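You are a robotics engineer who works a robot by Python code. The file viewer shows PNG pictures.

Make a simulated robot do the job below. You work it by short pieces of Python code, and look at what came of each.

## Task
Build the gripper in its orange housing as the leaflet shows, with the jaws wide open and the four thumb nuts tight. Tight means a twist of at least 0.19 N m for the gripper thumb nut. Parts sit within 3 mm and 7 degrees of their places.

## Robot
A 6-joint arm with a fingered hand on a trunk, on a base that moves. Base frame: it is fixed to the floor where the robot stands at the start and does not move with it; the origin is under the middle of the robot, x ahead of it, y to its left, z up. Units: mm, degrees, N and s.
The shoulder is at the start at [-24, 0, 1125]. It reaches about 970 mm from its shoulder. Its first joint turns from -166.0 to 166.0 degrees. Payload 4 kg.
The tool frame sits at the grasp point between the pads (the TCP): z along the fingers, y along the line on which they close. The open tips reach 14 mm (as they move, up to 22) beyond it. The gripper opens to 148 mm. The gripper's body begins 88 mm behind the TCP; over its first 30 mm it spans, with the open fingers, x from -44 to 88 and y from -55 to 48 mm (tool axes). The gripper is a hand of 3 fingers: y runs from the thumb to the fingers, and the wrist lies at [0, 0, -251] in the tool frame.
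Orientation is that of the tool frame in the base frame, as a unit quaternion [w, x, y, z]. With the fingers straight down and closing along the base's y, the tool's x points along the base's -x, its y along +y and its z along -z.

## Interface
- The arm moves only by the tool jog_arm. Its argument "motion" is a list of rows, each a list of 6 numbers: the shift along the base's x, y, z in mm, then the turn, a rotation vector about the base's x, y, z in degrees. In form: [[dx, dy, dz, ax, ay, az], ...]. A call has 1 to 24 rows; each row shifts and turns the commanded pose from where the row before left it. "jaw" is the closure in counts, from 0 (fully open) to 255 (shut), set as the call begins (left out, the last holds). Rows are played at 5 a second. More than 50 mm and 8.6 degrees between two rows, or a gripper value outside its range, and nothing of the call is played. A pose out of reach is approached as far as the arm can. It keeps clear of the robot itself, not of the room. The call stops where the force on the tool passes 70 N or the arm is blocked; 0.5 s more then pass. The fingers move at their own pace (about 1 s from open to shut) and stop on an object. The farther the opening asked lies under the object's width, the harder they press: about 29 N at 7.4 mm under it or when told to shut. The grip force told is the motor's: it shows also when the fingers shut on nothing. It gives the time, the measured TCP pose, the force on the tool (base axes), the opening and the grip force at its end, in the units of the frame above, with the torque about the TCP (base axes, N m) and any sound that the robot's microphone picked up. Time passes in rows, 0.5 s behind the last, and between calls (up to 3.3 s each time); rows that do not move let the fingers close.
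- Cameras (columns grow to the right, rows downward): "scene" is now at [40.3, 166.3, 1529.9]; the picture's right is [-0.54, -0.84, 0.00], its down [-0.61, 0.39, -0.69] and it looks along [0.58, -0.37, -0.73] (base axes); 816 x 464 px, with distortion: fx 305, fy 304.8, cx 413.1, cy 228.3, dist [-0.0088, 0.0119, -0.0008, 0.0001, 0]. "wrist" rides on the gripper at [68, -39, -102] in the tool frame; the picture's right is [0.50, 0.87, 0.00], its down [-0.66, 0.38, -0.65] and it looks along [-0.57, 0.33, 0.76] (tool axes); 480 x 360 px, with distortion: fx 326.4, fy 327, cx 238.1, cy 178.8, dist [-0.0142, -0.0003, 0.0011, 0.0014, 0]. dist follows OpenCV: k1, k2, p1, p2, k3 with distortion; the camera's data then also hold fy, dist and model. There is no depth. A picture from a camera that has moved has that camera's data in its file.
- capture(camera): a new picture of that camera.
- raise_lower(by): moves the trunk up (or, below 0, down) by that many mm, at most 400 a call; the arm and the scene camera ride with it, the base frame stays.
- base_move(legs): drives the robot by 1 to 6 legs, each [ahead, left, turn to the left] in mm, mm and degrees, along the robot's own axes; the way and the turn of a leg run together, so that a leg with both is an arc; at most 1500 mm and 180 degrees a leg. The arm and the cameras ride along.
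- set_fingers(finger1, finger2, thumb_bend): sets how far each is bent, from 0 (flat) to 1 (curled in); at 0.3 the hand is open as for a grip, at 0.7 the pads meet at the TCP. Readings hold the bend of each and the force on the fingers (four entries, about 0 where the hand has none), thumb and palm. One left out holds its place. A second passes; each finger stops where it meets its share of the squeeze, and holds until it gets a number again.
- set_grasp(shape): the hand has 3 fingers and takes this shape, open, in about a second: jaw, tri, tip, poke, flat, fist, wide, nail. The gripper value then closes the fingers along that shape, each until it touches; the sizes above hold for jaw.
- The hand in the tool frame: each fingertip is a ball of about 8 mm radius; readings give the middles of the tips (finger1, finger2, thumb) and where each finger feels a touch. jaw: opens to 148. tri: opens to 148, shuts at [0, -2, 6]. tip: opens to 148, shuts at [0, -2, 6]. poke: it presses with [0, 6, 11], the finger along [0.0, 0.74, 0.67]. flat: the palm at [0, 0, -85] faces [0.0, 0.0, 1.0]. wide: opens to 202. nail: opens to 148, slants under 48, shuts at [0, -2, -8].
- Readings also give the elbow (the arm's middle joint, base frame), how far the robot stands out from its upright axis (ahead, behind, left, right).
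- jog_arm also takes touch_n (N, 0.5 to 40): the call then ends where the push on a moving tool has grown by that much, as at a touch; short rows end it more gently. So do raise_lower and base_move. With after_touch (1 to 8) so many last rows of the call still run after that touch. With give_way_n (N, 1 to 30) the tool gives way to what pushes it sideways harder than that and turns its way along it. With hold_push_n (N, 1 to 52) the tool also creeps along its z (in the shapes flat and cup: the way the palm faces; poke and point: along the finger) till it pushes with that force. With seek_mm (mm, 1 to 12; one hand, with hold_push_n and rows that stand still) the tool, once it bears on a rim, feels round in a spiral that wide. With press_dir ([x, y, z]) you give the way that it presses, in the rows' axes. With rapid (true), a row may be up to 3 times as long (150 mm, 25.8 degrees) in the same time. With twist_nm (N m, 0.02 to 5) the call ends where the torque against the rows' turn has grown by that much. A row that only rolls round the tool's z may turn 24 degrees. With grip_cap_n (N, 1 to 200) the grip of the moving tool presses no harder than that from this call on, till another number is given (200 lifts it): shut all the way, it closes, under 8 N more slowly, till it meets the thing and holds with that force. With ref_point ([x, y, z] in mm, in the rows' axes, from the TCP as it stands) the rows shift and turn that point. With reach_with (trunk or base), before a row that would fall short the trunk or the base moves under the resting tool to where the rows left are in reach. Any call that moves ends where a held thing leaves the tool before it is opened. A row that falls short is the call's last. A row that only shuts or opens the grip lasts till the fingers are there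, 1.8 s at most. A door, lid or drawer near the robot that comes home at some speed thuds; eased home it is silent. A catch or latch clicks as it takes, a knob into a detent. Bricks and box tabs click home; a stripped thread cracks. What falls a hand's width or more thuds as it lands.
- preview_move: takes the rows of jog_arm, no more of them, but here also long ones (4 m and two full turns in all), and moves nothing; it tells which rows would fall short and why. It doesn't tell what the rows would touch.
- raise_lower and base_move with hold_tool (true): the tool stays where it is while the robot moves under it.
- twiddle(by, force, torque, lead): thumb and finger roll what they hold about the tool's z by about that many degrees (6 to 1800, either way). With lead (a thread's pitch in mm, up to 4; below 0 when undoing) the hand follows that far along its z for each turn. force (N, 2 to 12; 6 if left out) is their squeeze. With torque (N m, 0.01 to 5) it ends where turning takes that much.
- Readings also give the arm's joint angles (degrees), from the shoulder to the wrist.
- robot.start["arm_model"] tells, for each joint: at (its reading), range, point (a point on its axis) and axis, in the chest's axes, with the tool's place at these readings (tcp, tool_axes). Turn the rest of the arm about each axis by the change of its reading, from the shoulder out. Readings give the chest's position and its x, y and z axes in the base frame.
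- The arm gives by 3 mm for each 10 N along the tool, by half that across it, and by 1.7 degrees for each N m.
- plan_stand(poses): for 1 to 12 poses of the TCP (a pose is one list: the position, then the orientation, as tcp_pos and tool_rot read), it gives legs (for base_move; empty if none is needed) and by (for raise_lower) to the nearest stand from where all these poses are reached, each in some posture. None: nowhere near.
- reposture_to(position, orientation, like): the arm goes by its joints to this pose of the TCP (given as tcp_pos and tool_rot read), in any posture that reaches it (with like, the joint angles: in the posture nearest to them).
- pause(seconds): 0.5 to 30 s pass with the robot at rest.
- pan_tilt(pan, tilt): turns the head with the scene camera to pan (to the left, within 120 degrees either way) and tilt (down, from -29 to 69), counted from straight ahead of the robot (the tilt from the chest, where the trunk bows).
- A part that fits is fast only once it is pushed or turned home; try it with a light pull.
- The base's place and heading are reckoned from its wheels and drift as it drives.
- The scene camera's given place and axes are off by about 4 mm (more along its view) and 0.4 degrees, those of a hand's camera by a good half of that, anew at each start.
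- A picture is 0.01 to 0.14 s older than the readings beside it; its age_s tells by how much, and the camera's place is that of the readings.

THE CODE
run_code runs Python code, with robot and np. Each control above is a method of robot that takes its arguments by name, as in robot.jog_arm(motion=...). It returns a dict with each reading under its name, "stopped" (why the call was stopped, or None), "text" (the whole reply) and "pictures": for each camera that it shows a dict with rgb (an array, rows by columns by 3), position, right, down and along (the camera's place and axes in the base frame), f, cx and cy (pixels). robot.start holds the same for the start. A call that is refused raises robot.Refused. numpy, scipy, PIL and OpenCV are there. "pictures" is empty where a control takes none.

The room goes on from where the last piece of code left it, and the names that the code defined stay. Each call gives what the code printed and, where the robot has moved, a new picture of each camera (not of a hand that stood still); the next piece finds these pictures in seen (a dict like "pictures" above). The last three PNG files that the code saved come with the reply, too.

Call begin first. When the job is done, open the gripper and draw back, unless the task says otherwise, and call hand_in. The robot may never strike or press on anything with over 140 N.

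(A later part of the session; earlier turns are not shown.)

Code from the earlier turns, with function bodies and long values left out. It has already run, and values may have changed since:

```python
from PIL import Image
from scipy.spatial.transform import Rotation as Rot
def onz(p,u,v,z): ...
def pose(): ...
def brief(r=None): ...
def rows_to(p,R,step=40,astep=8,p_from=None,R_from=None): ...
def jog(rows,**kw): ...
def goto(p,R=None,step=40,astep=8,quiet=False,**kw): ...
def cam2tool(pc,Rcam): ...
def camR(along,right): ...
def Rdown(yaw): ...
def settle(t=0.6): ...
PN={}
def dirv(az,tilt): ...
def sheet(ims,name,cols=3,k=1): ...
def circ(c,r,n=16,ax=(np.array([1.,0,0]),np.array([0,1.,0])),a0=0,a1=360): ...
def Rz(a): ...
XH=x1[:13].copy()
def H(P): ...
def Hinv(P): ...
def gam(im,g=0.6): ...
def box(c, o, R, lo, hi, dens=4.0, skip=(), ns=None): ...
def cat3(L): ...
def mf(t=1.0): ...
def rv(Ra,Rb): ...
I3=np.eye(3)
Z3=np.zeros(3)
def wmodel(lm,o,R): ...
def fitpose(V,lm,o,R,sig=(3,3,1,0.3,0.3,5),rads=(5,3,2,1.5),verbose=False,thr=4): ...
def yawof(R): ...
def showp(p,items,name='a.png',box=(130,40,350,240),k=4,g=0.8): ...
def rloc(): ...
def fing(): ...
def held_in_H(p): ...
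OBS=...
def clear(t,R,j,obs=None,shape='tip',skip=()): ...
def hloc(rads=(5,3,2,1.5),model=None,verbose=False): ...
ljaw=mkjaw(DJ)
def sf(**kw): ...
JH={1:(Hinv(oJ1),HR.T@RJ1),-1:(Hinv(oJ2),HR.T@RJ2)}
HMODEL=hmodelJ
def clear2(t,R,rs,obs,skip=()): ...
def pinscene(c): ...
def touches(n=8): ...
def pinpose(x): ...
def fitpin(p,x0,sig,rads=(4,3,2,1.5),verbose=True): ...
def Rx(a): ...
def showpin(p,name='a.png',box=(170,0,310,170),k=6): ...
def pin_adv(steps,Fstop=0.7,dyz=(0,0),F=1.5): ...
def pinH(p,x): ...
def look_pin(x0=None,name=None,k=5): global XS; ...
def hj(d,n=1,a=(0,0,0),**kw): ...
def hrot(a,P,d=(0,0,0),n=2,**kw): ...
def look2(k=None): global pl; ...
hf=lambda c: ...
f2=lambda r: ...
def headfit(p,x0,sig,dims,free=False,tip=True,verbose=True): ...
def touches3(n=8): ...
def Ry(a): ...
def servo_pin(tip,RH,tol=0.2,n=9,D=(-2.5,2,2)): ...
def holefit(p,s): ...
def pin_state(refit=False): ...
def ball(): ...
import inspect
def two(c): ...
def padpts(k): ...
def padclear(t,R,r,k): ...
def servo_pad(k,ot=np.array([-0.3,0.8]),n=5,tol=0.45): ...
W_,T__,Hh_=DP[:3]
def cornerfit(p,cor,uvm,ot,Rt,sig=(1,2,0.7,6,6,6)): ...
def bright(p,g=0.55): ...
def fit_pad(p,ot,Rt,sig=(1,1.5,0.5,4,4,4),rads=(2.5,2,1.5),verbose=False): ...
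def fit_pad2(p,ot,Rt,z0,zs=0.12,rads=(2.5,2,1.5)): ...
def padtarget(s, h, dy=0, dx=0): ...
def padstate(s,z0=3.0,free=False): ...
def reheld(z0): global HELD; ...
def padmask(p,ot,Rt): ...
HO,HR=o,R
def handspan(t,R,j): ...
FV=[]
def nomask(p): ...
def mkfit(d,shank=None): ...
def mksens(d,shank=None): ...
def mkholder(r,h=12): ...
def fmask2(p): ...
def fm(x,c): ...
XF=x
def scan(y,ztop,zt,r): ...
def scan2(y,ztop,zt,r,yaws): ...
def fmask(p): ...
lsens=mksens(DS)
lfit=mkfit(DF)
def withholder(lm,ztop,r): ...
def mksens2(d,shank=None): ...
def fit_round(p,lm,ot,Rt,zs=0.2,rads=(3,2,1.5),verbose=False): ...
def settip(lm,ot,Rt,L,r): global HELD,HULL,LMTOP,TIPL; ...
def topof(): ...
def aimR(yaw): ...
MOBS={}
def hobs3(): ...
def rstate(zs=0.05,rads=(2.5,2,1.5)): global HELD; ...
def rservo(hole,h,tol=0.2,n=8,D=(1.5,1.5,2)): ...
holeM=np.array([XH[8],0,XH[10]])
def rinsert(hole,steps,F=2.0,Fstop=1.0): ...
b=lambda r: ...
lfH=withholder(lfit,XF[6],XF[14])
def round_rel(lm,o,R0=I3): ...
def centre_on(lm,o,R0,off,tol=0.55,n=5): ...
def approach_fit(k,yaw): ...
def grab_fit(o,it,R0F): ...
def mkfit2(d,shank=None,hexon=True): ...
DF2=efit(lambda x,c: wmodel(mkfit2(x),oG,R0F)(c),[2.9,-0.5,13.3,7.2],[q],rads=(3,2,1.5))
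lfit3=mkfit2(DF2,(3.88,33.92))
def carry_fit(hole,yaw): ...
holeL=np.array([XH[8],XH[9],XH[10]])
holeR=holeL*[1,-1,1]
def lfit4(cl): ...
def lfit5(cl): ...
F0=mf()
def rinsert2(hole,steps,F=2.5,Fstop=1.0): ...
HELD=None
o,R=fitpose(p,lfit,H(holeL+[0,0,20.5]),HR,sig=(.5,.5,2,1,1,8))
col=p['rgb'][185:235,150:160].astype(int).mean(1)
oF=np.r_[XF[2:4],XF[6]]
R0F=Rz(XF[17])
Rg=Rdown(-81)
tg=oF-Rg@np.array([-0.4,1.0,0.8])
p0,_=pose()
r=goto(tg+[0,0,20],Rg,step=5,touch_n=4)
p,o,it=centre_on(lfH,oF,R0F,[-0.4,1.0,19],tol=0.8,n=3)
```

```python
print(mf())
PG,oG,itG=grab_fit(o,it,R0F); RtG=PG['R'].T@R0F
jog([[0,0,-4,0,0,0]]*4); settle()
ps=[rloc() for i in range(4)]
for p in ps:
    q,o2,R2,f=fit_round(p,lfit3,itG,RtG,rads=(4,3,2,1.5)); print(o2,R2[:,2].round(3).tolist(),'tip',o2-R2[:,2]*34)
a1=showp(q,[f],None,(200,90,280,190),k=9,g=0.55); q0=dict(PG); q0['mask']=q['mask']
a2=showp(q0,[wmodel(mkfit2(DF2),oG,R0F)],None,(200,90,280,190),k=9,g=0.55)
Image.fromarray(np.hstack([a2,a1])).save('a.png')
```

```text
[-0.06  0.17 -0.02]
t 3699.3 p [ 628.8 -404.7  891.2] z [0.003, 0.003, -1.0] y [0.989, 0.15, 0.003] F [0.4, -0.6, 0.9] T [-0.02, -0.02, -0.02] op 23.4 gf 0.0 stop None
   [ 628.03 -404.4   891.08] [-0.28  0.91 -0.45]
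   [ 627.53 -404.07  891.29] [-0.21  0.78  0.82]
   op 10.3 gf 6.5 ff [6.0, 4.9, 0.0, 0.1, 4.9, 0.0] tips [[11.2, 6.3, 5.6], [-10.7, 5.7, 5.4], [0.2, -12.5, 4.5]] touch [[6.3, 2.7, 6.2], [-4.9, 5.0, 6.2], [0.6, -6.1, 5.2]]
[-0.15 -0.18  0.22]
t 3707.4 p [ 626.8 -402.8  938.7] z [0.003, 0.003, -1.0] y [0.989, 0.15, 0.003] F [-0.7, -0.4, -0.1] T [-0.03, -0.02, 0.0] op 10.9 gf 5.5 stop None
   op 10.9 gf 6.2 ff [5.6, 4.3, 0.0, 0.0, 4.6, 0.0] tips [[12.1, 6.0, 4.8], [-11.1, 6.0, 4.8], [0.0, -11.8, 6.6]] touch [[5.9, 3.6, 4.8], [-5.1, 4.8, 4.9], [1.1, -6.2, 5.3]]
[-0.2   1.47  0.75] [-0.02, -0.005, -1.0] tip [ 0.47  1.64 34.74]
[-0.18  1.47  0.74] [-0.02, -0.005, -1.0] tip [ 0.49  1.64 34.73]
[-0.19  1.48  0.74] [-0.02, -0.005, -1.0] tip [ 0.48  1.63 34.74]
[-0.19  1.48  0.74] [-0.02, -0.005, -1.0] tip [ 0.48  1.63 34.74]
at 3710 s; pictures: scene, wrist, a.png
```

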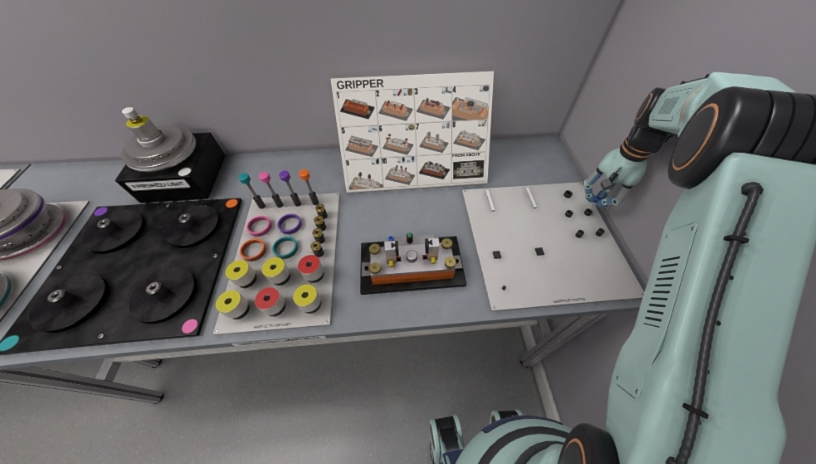

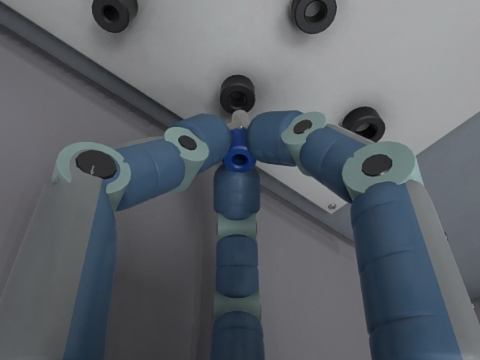

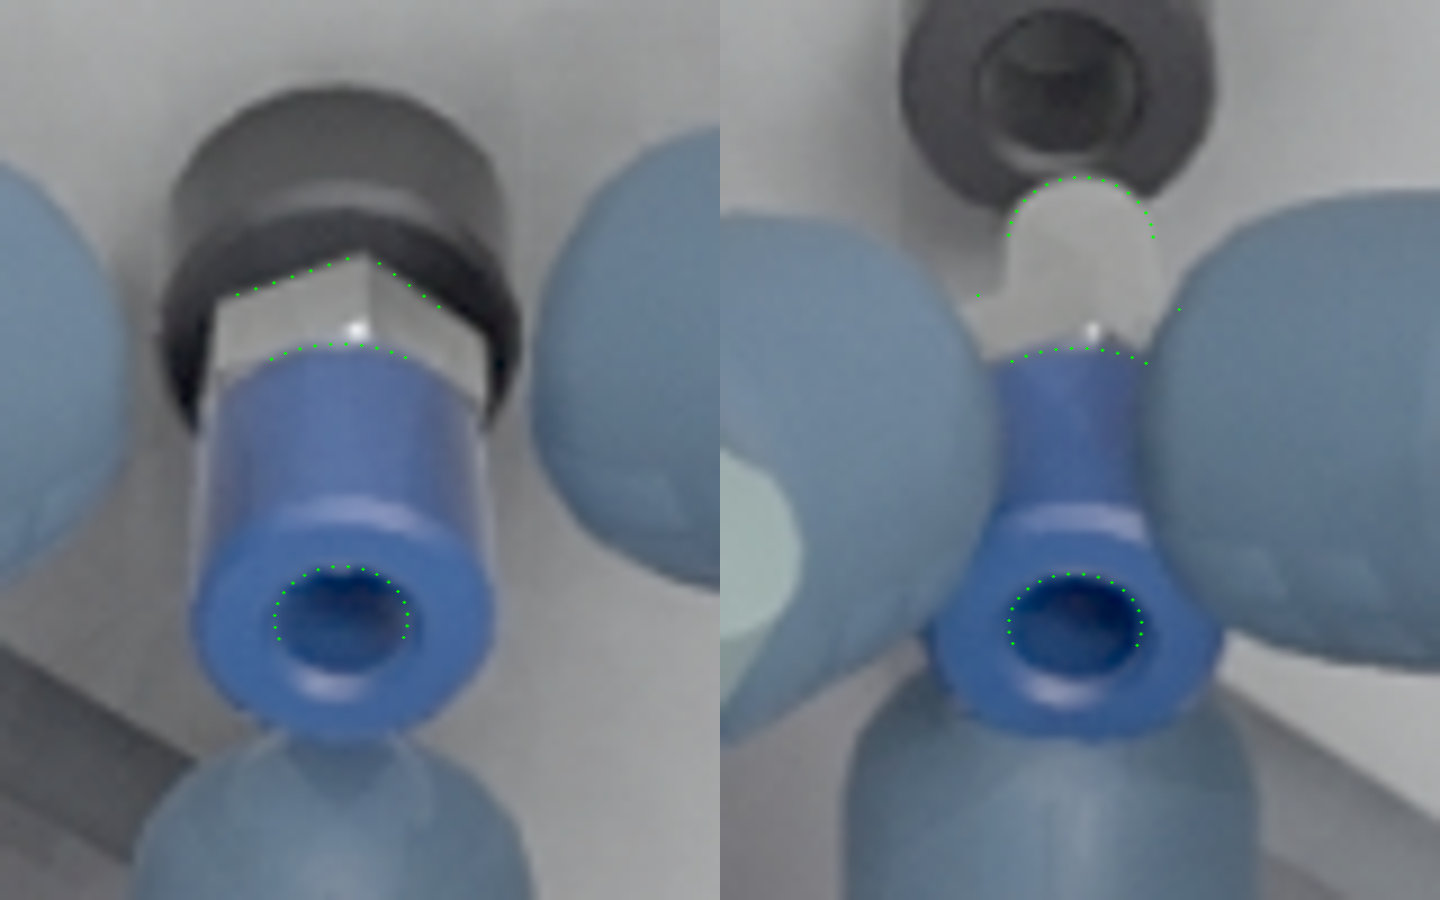

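```python
settip(lfit4,o2,R2,34.0,7.6)
carry_fit(holeR,-141)
p,q,f=rstate(rads=(4,2.5,1.5)); print(topof(),HELD[2][:,2],held_in_H(p)[0]-holeR, yawof(held_in_H(p)[1]))
q1=dict(p); q1['mask']=p['mask2']
showp(q1,[HMODEL],'a.png',(40,0,440,260),k=3,g=0.7)
a1=showp(q,[f,lambda c:cat3([circ(H(holeR),XH[12],24)])],None,(200,70,280,190),k=8,g=0.55)
p,q,f,e=rservo(holeR,4.0,tol=0.2)
a2=showp(q,[f,lambda c:cat3([circ(H(holeR),XH[12],24)])],None,(200,70,280,190),k=8,g=0.55)
Image.fromarray(np.hstack([a1,a2])).save('b.png')
```

```text
[558.97  52.98 939.12] [-0.02 -0.01 -1.  ] (15.0, 'pad-1', 61)
t 3717.8 p [559.1  53.4 939.6] z [-0.021, -0.007, -1.0] y [0.629, -0.777, -0.007] F [0.1, -0.4, 0.6] T [-0.03, -0.01, -0.01] op 11.7 gf 5.1 stop None
   op 10.7 gf 6.2 ff [5.7, 4.6, 0.1, 0.0, 4.0, 0.1] tips [[12.9, 7.6, 5.8], [-10.7, 6.5, 5.2], [-0.3, -11.1, 5.5]] touch [[6.3, 4.1, 5.0], [-5.3, 4.9, 4.9], [1.6, -6.3, 6.0]]
[0.27 2.   0.74] [ 0.    0.03 -1.  ] [-0.55  0.61 11.59] -60.52424284737725
  tip err [ 0.55 -0.66 -7.6 ] tilt [-0.87 -2.24] top in tool [0.27 2.   0.75]
  tip err [ 0.02 -0.07 -0.22] tilt [ 0.44 -0.56] top in tool [0.31 2.01 0.75]
at 3720 s; pictures: scene, wrist, a.png, b.png
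```

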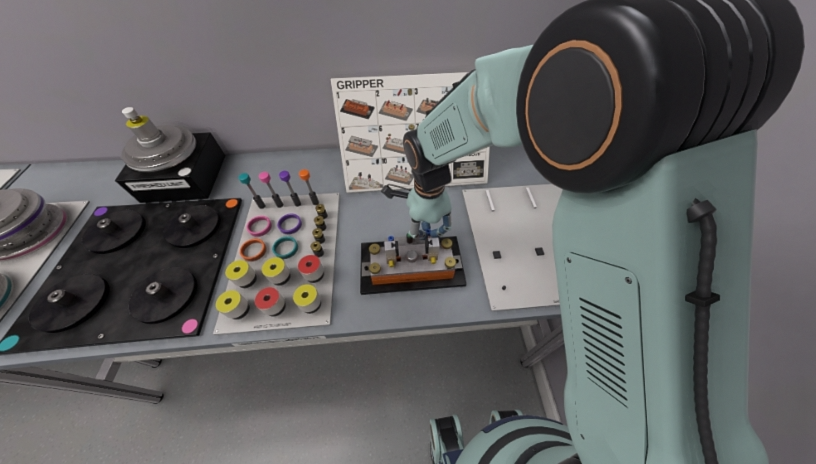

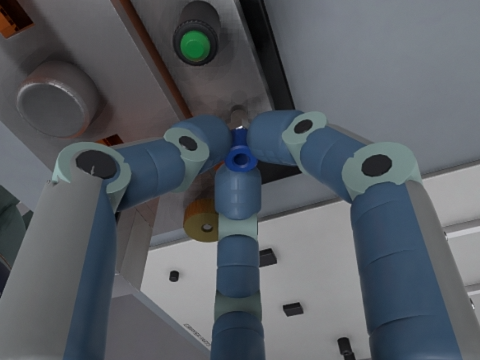

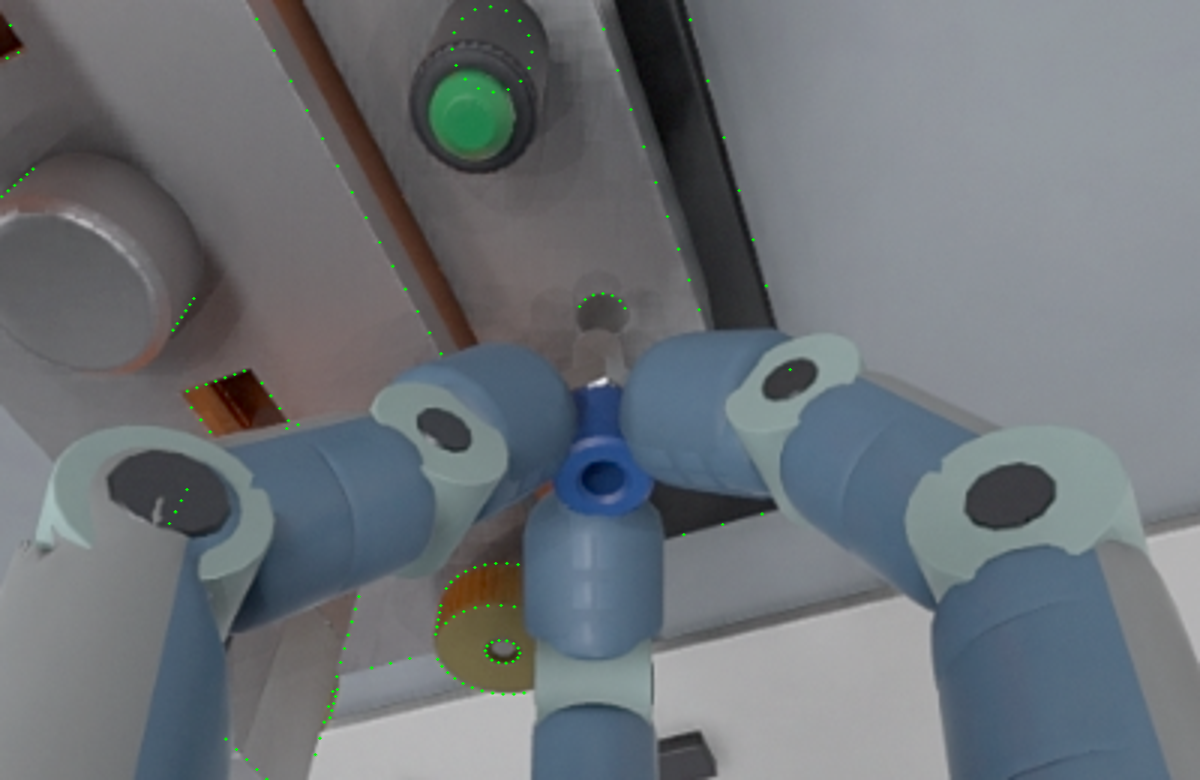

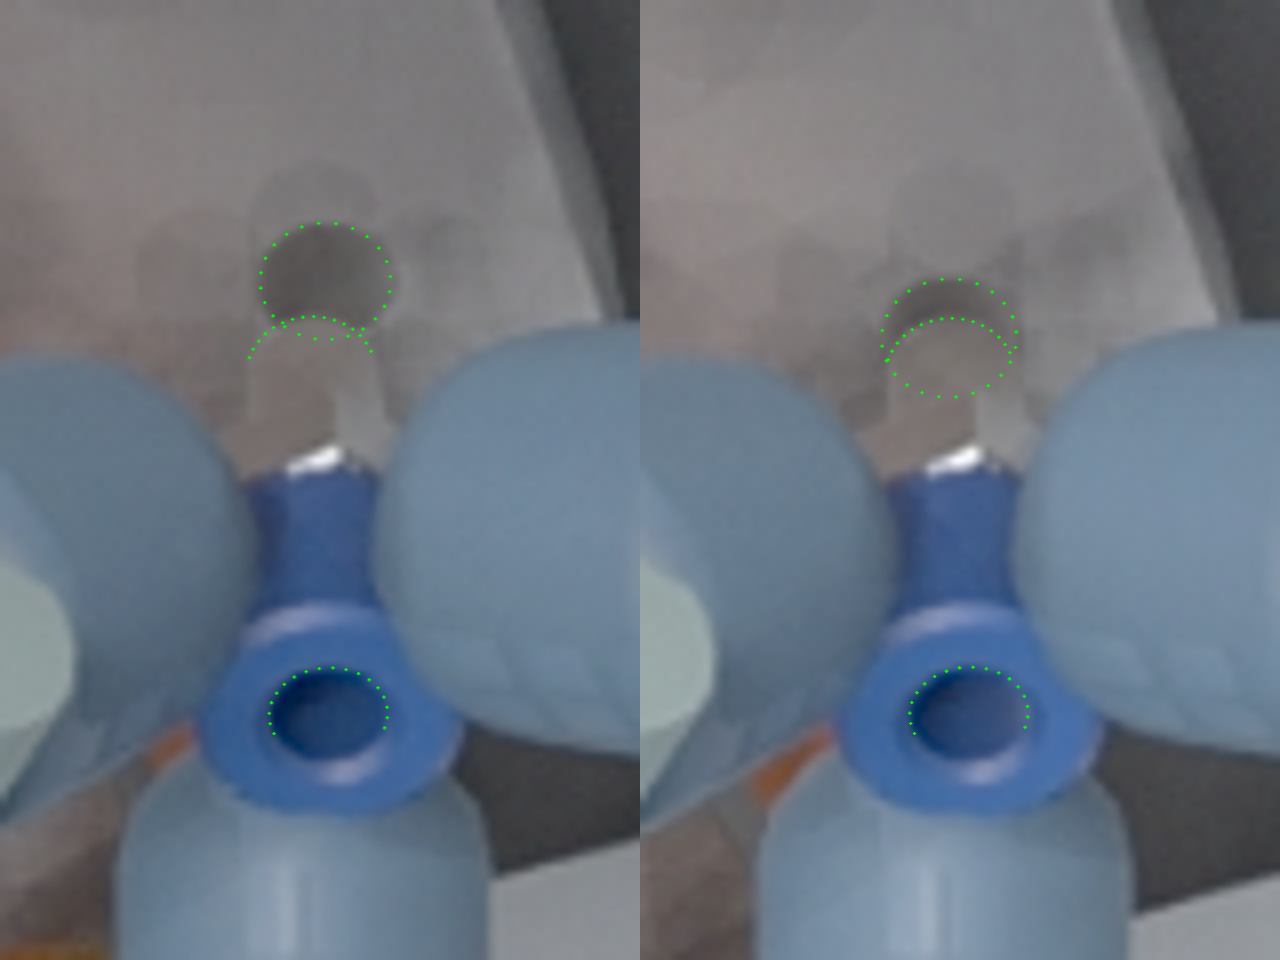

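```python
F0=mf()
p=rinsert2(holeR,(7,3,3))
Image.fromarray(gam(p['rgb'][60:260,120:360],0.55)).resize((1200,1000),Image.BICUBIC).save('a.png')
```

```text
tip [-0.85 -0.02 -2.77] F [0.84 0.03 0.12] [5.7, 4.5, 3.9] (5.5, 'body', 48) (3.4, 'body', 48)
  tip [-0.86 -0.64 -5.8 ] F [ 0.64 -0.07  0.16] [5.9, 4.6, 4.0] (3.6, 'body', 49) (1.6, 'body', 48)
  tip [-0.66 -0.23 -9.06] F [ 0.42 -0.27  0.  ] [5.8, 4.6, 4.0] (1.9, 'body', 50) (-0.1, 'body', 49)
at 3727 s; pictures: scene, wrist, a.png
```

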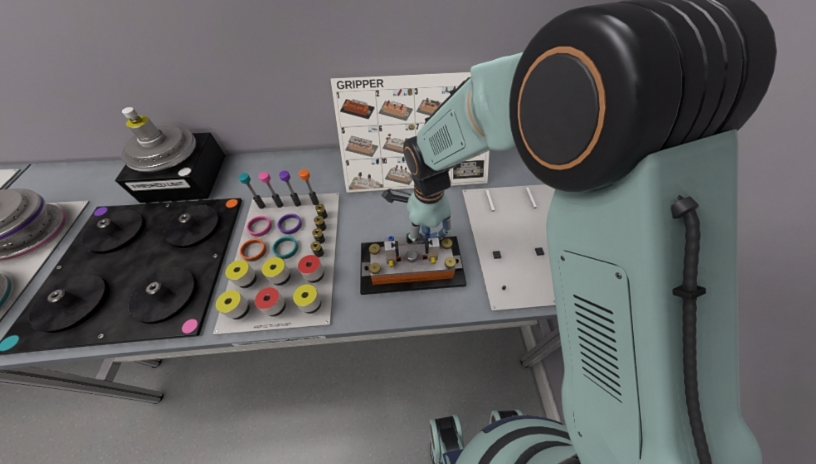

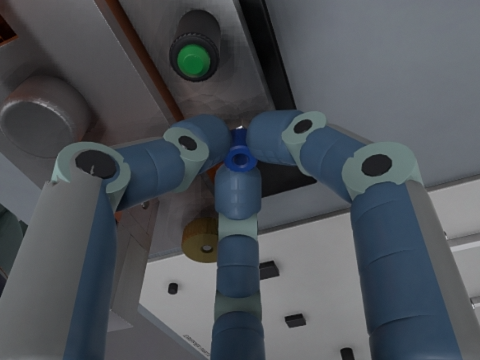

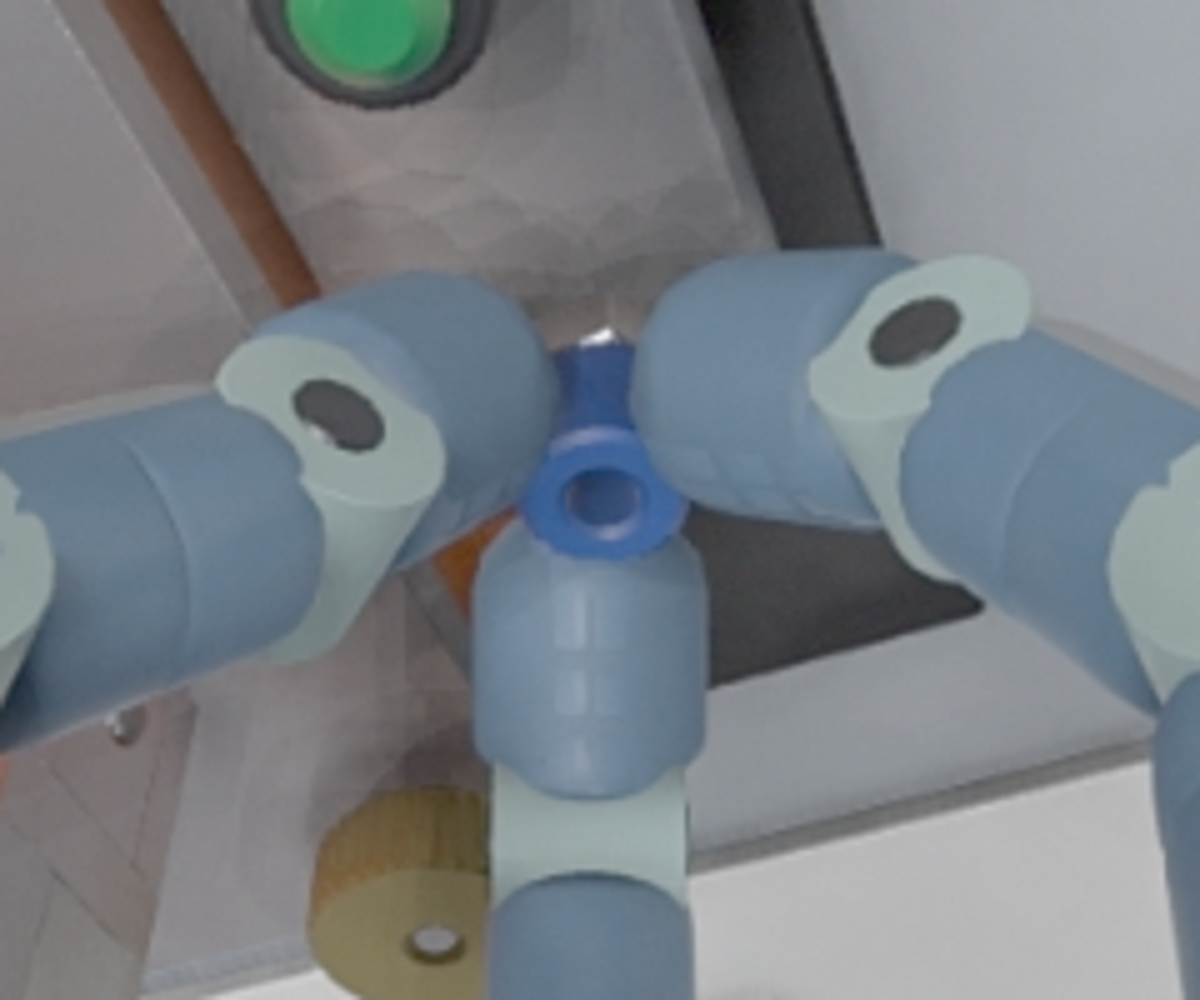

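```python
print(clear2(p['t'],p['R'],(18,16.5,14.5),hobs3()))
sf(finger1=b(18),finger2=b(16.5),thumb_bend=b(14.5)); fing(); print(mf()-F0); HELD=None
r=jog([[0,0,2,0,0,0]]*10+[[0.5,0,5,0,0,0]]*3,touch_n=3); brief(r); settle()
p=hloc(); o,R=fitpose(p,lfit,H(holeR+[0,0,20.5]),HR,sig=(.3,.3,2,1,1,8)); print(Hinv(o)-holeR,R[:,2],yawof(HR.T@R))
showp(p,[wmodel(lfit,o,R)],'b.png',(190,40,290,150),k=8,g=0.6)
MOBS['blueR']=(-44.86,7.5,10.6); OBS['blue2']=('c',XF[2],XF[3],9.3,870)
```

```text
(0.6, 'nut1', 31)
   op 14.8 gf 0.0 ff [0.0, 0.0, 0.0, 0.0, 0.0, 0.0] tips [[15.4, 9.1, 5.5], [-13.2, 9.2, 5.2], [-0.1, -16.4, 6.3]] touch [[6.8, 4.2, 4.9], [-4.4, 4.1, 4.9], [1.3, -5.6, 5.2]]
[-0.19  0.31  0.11]
t 3732.3 p [559.4  53.3 954.5] z [0.017, -0.024, -1.0] y [0.63, -0.776, 0.029] F [1.1, -0.3, -0.1] T [0.02, 0.0, -0.03] op 14.9 gf 0.0 stop None
[-0.11  0.41 21.64] [ 0.01 -0.    1.  ] 3.379160495100153
at 3733 s; pictures: scene, wrist, b.png
```

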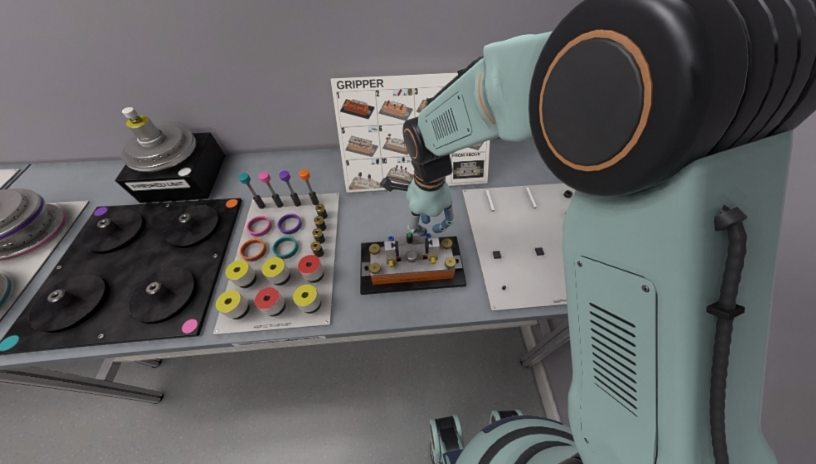

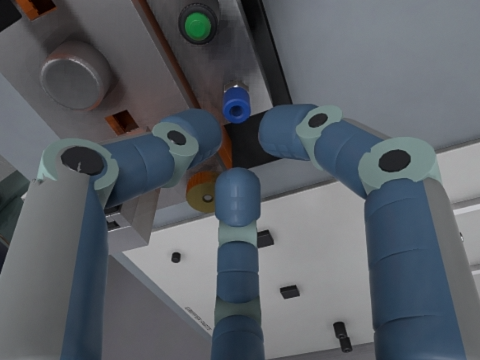

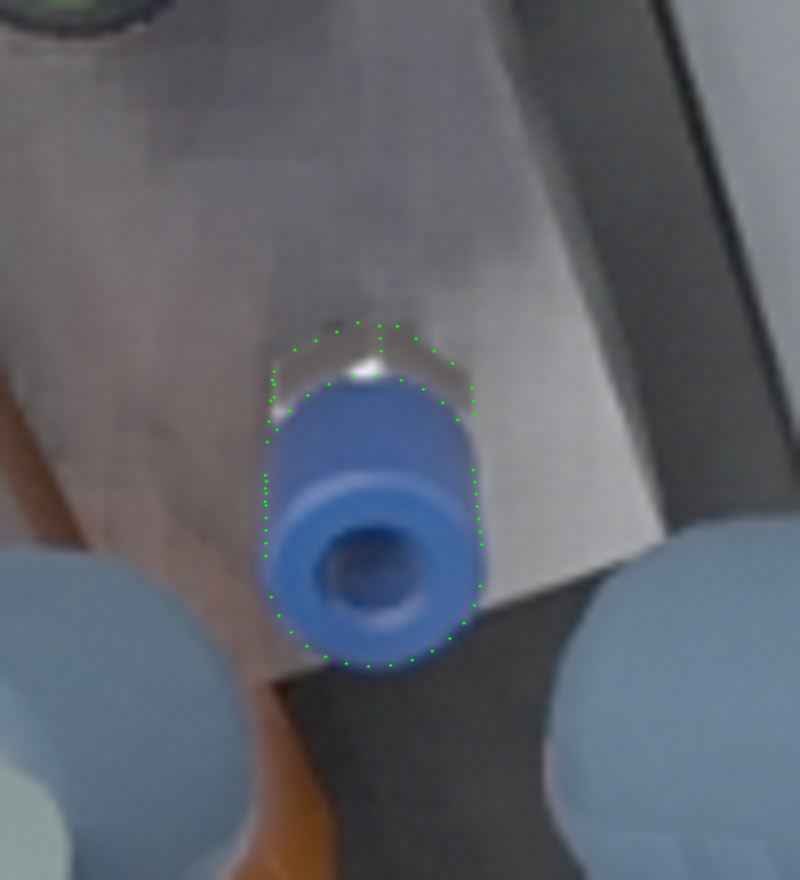

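```python
goto(pose()[0]+[15,10,85],None,step=20,quiet=True); jog([[0]*6]*2,jaw=0)
def viewH3(P,az,t,d,j=0,minc=12):
    a,r_=dirv(az,t); pt,R=cam2tool(H(P)-a*d,camR(a,r_)); p0,R0=pose()
    for f in np.linspace(0.1,1,10):
        Ri=Rot.from_rotvec(np.radians(rv(R,R0))*f).as_matrix()@R0; cl=clear(p0+(pt-p0)*f,Ri,j,hobs3())
        if cl[0]<minc: print('too near',f,cl); return None
    w=pt+R@np.array([0,0,-251.]); print(pt,cl,'wrist',w)
    pv=robot.preview_move(motion=rows_to(pt,R,40,8))['text']
    if not pv.startswith('every row'): print(pv[:200]); return None
    goto(pt,R,quiet=True,jaw=j,step=25); settle(); return hloc()
for P,az,t,d in [([45,0,15],-180,55,250),([45,0,15],-180,55,270),([45,0,15],-180,50,250),([45,0,15],-165,58,260)]:
    a,r_=dirv(az,t); pt,R=cam2tool(H(P)-a*d,camR(a,r_)); print(pt,clear(pt,R,0,hobs3()),pt+R@np.array([0,0,-251.]),H(P)-a*d)
```

```text
[650.23  98.17 980.02] (57.6, 'pad1') [ 711.77   97.58 1223.36] [ 752.09   96.66 1060.77]
[666.62  98.17 991.49] (76.1, 'pad1') [ 728.16   97.58 1234.83] [ 768.48   96.66 1072.24]
[644.38  98.17 988.75] (52.7, 'pad1') [ 684.48   97.58 1236.53] [ 738.82   96.66 1078.07]
[657.56 127.77 979.85] (66.0, 'pad1') [ 729.37  146.4  1219.63] [ 760.28  153.73 1055.15]
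at 3736 s; pictures: scene, wrist
```

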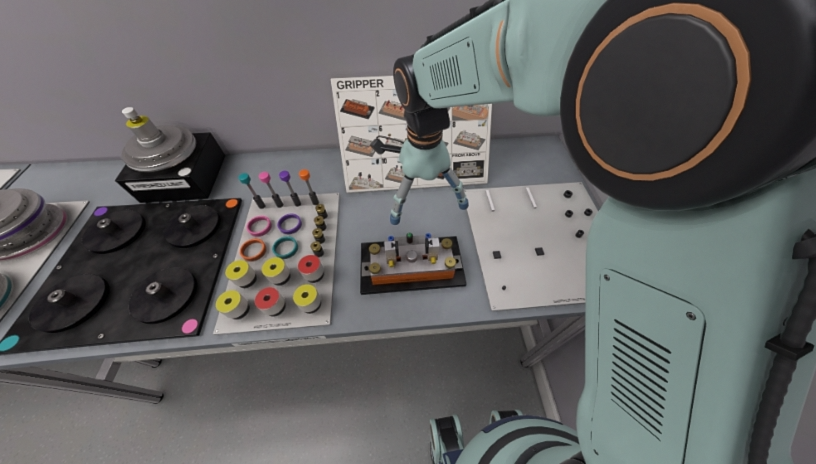

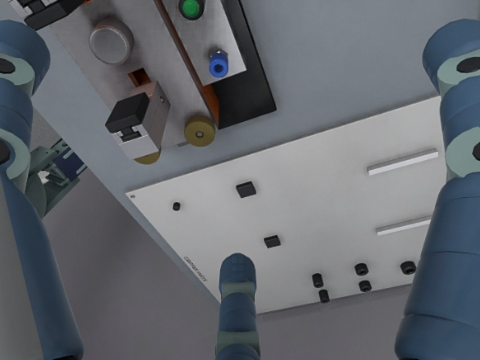

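```python
IV=[]
for P,az,t,d in [([45,0,15],-180,48,225),([45,0,15],-140,55,235),([30,0,15],-90,58,270)]:
    p=viewH3(P,az,t,d)
    if p is not None: IV.append(p)
for i,p in enumerate(IV):
    im=Image.fromarray(gam(p['rgb'][30:300,50:430],0.7)).rotate(180).resize((1330,945),Image.BICUBIC); im.save('v%d.png'%i)
```

```text
[623.25  98.17 975.37] (30.5, 'pad1') wrist [ 654.68   97.58 1224.39]
[615.77 156.08 971.42] (39.9, 'pad1') wrist [ 663.29  195.18 1214.75]
[530.8  219.82 985.15] (29.2, 'jaw1') wrist [ 531.39  294.01 1224.94]
at 3743 s; pictures: scene, wrist, v0.png, v1.png, v2.png
```

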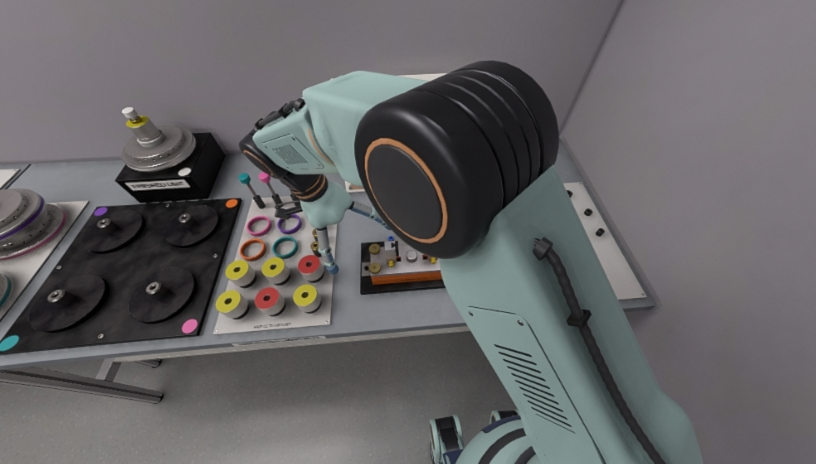

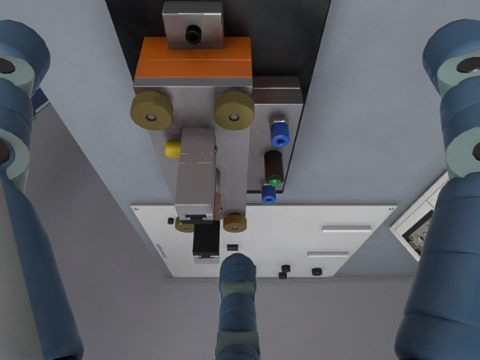

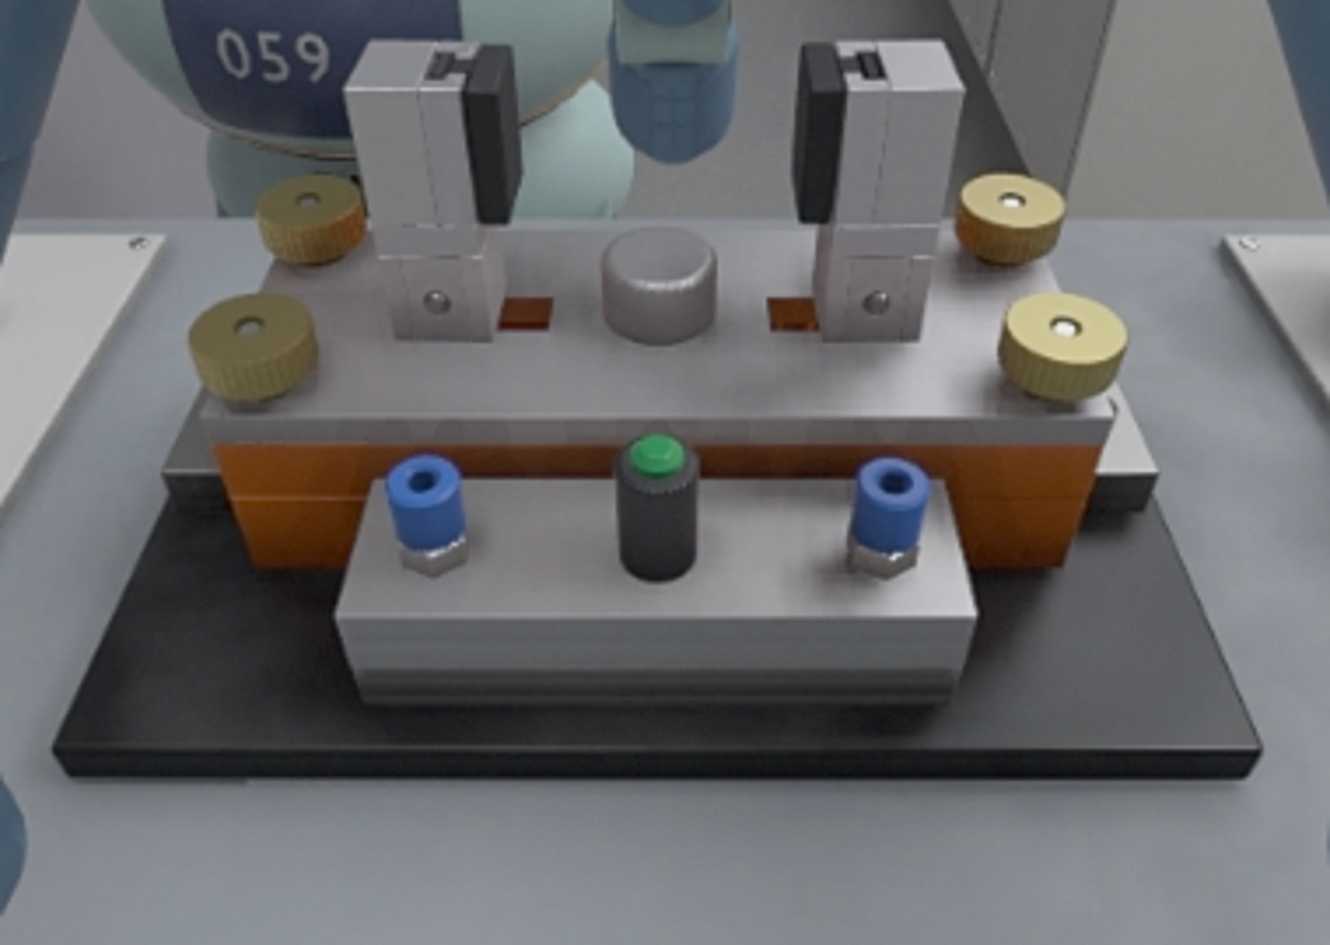

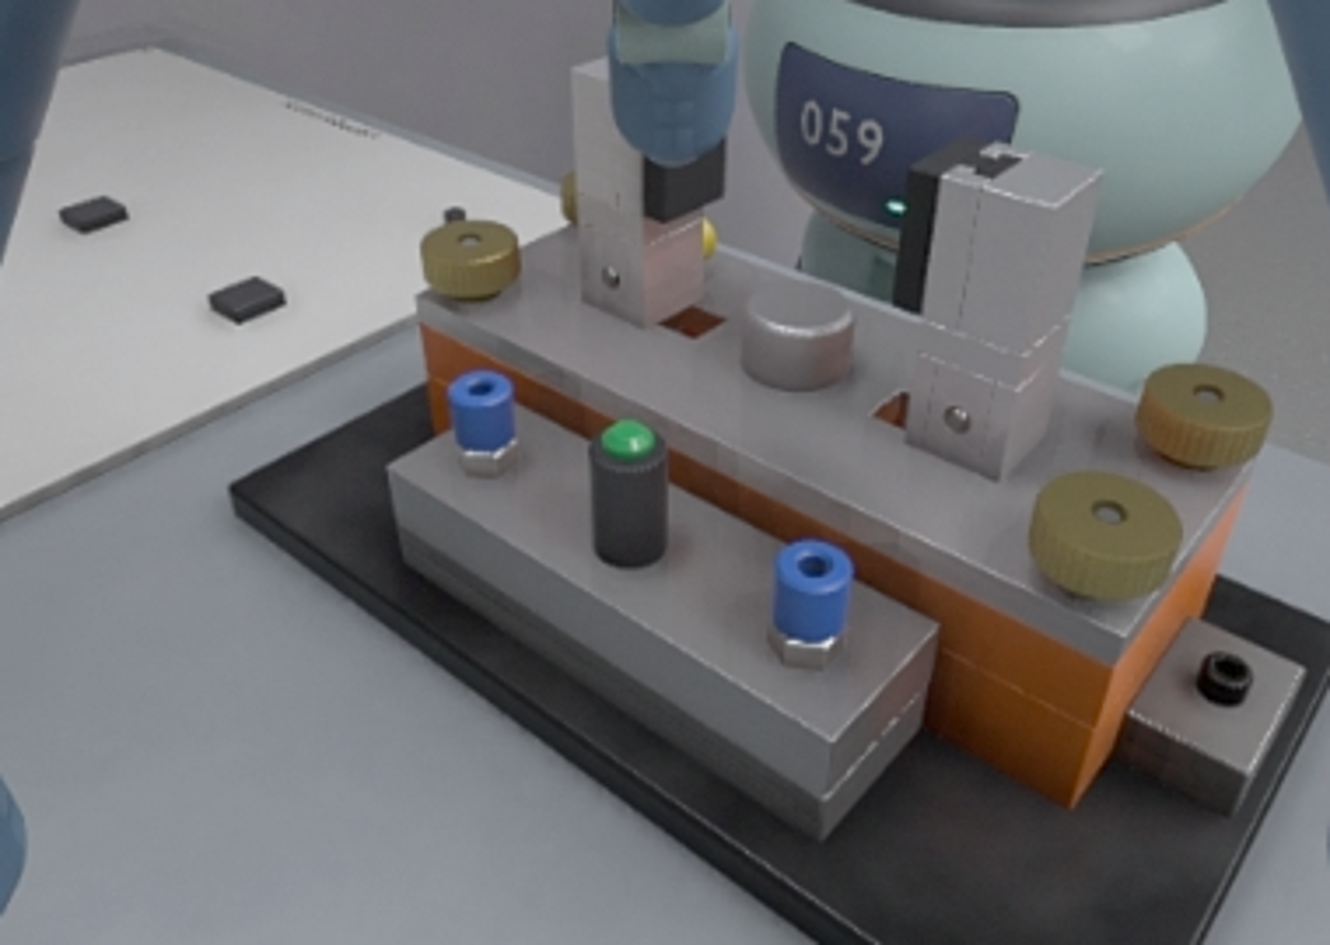

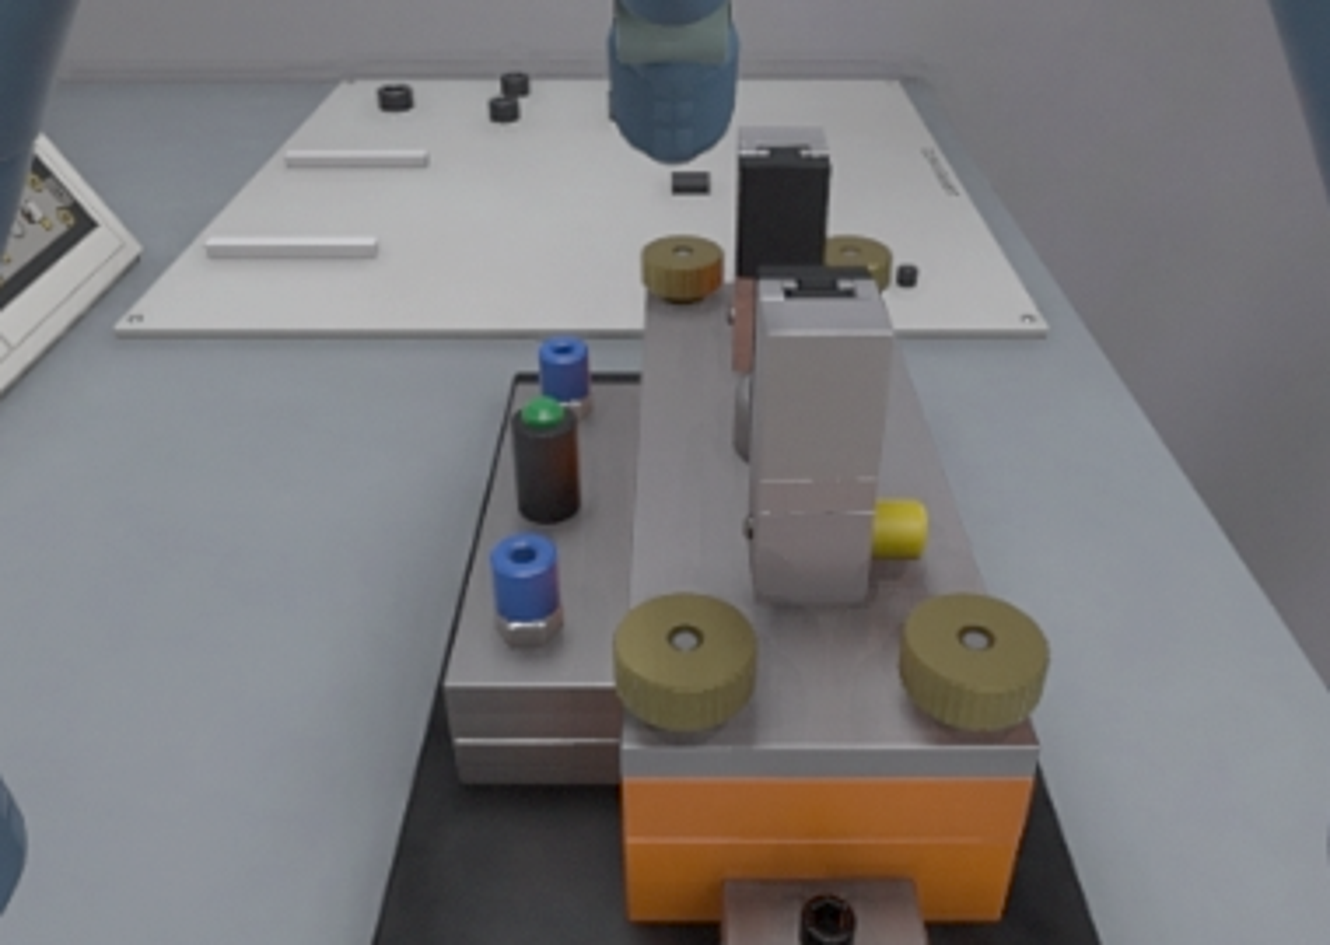

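```python
for s in (1,-1):
    o,R=fitpose(IV,ljaw,H(JH[s][0]),HR@JH[s][1],sig=(1,1,1,.5,.5,1),rads=(2,1.5)); print('jaw',s,Hinv(o),rv(HR.T@R,JH[s][1]))
    oH,RH=padtarget(s,-Hh_); lp=lambda cl: box(cl,Z3,I3,[-W_/2,-T__,-Hh_],[W_/2,0,0],ns=(9,3,10))
    o,R=fitpose(IV[:2],lp,H(oH),HR@RH,sig=(.3,.3,3,.5,.5,1),rads=(3,2,1.5)); print('pad',s,Hinv(o),rv(HR.T@R,RH))
for nm,h,lm,z in [('L',holeL,lfit,20.5),('R',holeR,lfit,20.5),('S',holeM,lsens,26.1)]:
    o,R=fitpose(IV,lm,H(h+[0,0,z]),HR,sig=(1,1,2,2,2,8 if nm!='S' else .01),rads=(3,2,1.5)); print(nm,Hinv(o)-h-[0,0,z],rv(R,HR))
ks=[(0,1),(0,2),(0,3),(1,0),(1,2),(1,3)]
sheet([gam(PN[k],0.7).astype(np.uint8) for k in ks],'a.png',cols=3)
```

```text
jaw 1 [ 0.56 46.84 68.05] [-0.09  0.11  0.87]
pad 1 [ 0.72 35.56 67.99] [-0.76  0.25  2.62]
jaw -1 [  0.5  -47.29  67.98] [ 0.03  0.17 -2.24]
pad -1 [  0.78 -35.83  67.73] [ 0.02 -0.2  -1.32]
L [0.11 0.38 1.06] [-1.08 -0.01  1.99]
R [-0.39  0.11  1.19] [ 0.55 -0.7   0.82]
S [0.4  0.2  0.76] [-0.45  0.89 -0.  ]
at 3743 s; pictures: a.png
```

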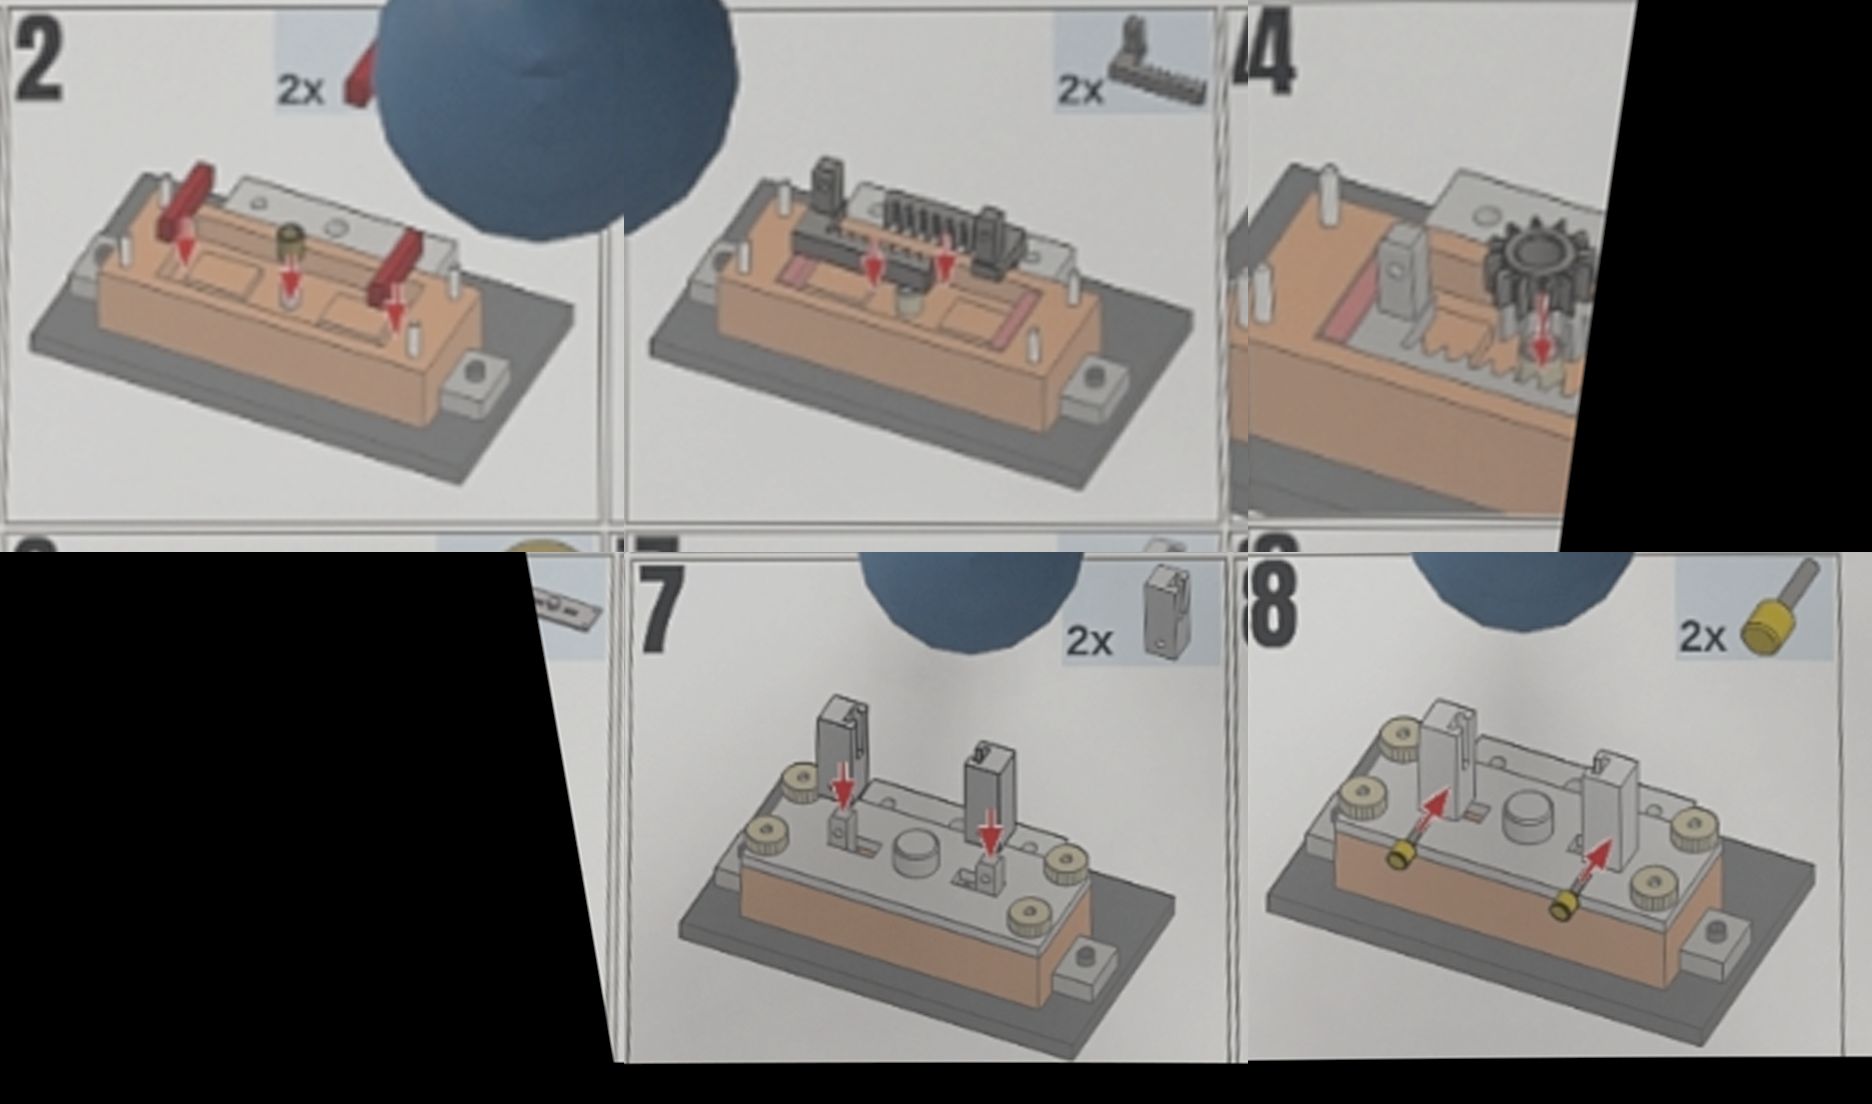

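```python
p0,R0=pose(); goto(p0+[0,0,70],None,step=20,quiet=True)
goto([480,150,1070],Rdown(-70),step=25,quiet=True)
p=viewH3([0,0,20],0,42,290)
if p is not None: Image.fromarray(gam(p['rgb'][30:300,50:430],0.7)).rotate(180).resize((1330,945),Image.BICUBIC).save('v0.png')
p0,R0=pose(); goto([p0[0],p0[1],1090],None,step=20,quiet=True)
goto([380,-150,1120],Rdown(-60),step=30,jaw=0); settle(); fing(); print(mf())
s=robot.capture(camera='scene')['pictures']['scene']['rgb']; s0=robot.start['pictures']['scene']['rgb']
Image.fromarray(np.vstack([s0,s])).resize((1428,1624),Image.BICUBIC).save('v1.png')
```

```text
[ 389.35   95.53 1036.32] (62.1, 'pad-1') wrist [ 384.12   96.13 1287.27]
t 3751.6 p [ 379.4 -150.2 1119.3] z [0.0, 0.0, -1.0] y [0.864, 0.504, 0.0] F [0.2, -0.6, -0.7] T [0.04, 0.0, -0.01] op 147.6 gf 0.0 stop None
   op 147.6 gf 0.2 ff [0.1, 0.0, 0.1, 0.0, 0.0, 0.0] tips [[71.2, 41.4, 5.5], [-71.9, 41.6, 6.2], [0.6, -81.3, 5.7]] touch [[6.8, 4.2, 4.9], [-4.4, 4.1, 4.9], [1.3, -5.6, 5.2]]
[-0.04  0.01  0.21]
at 3753 s; pictures: scene, wrist, v0.png, v1.png
```

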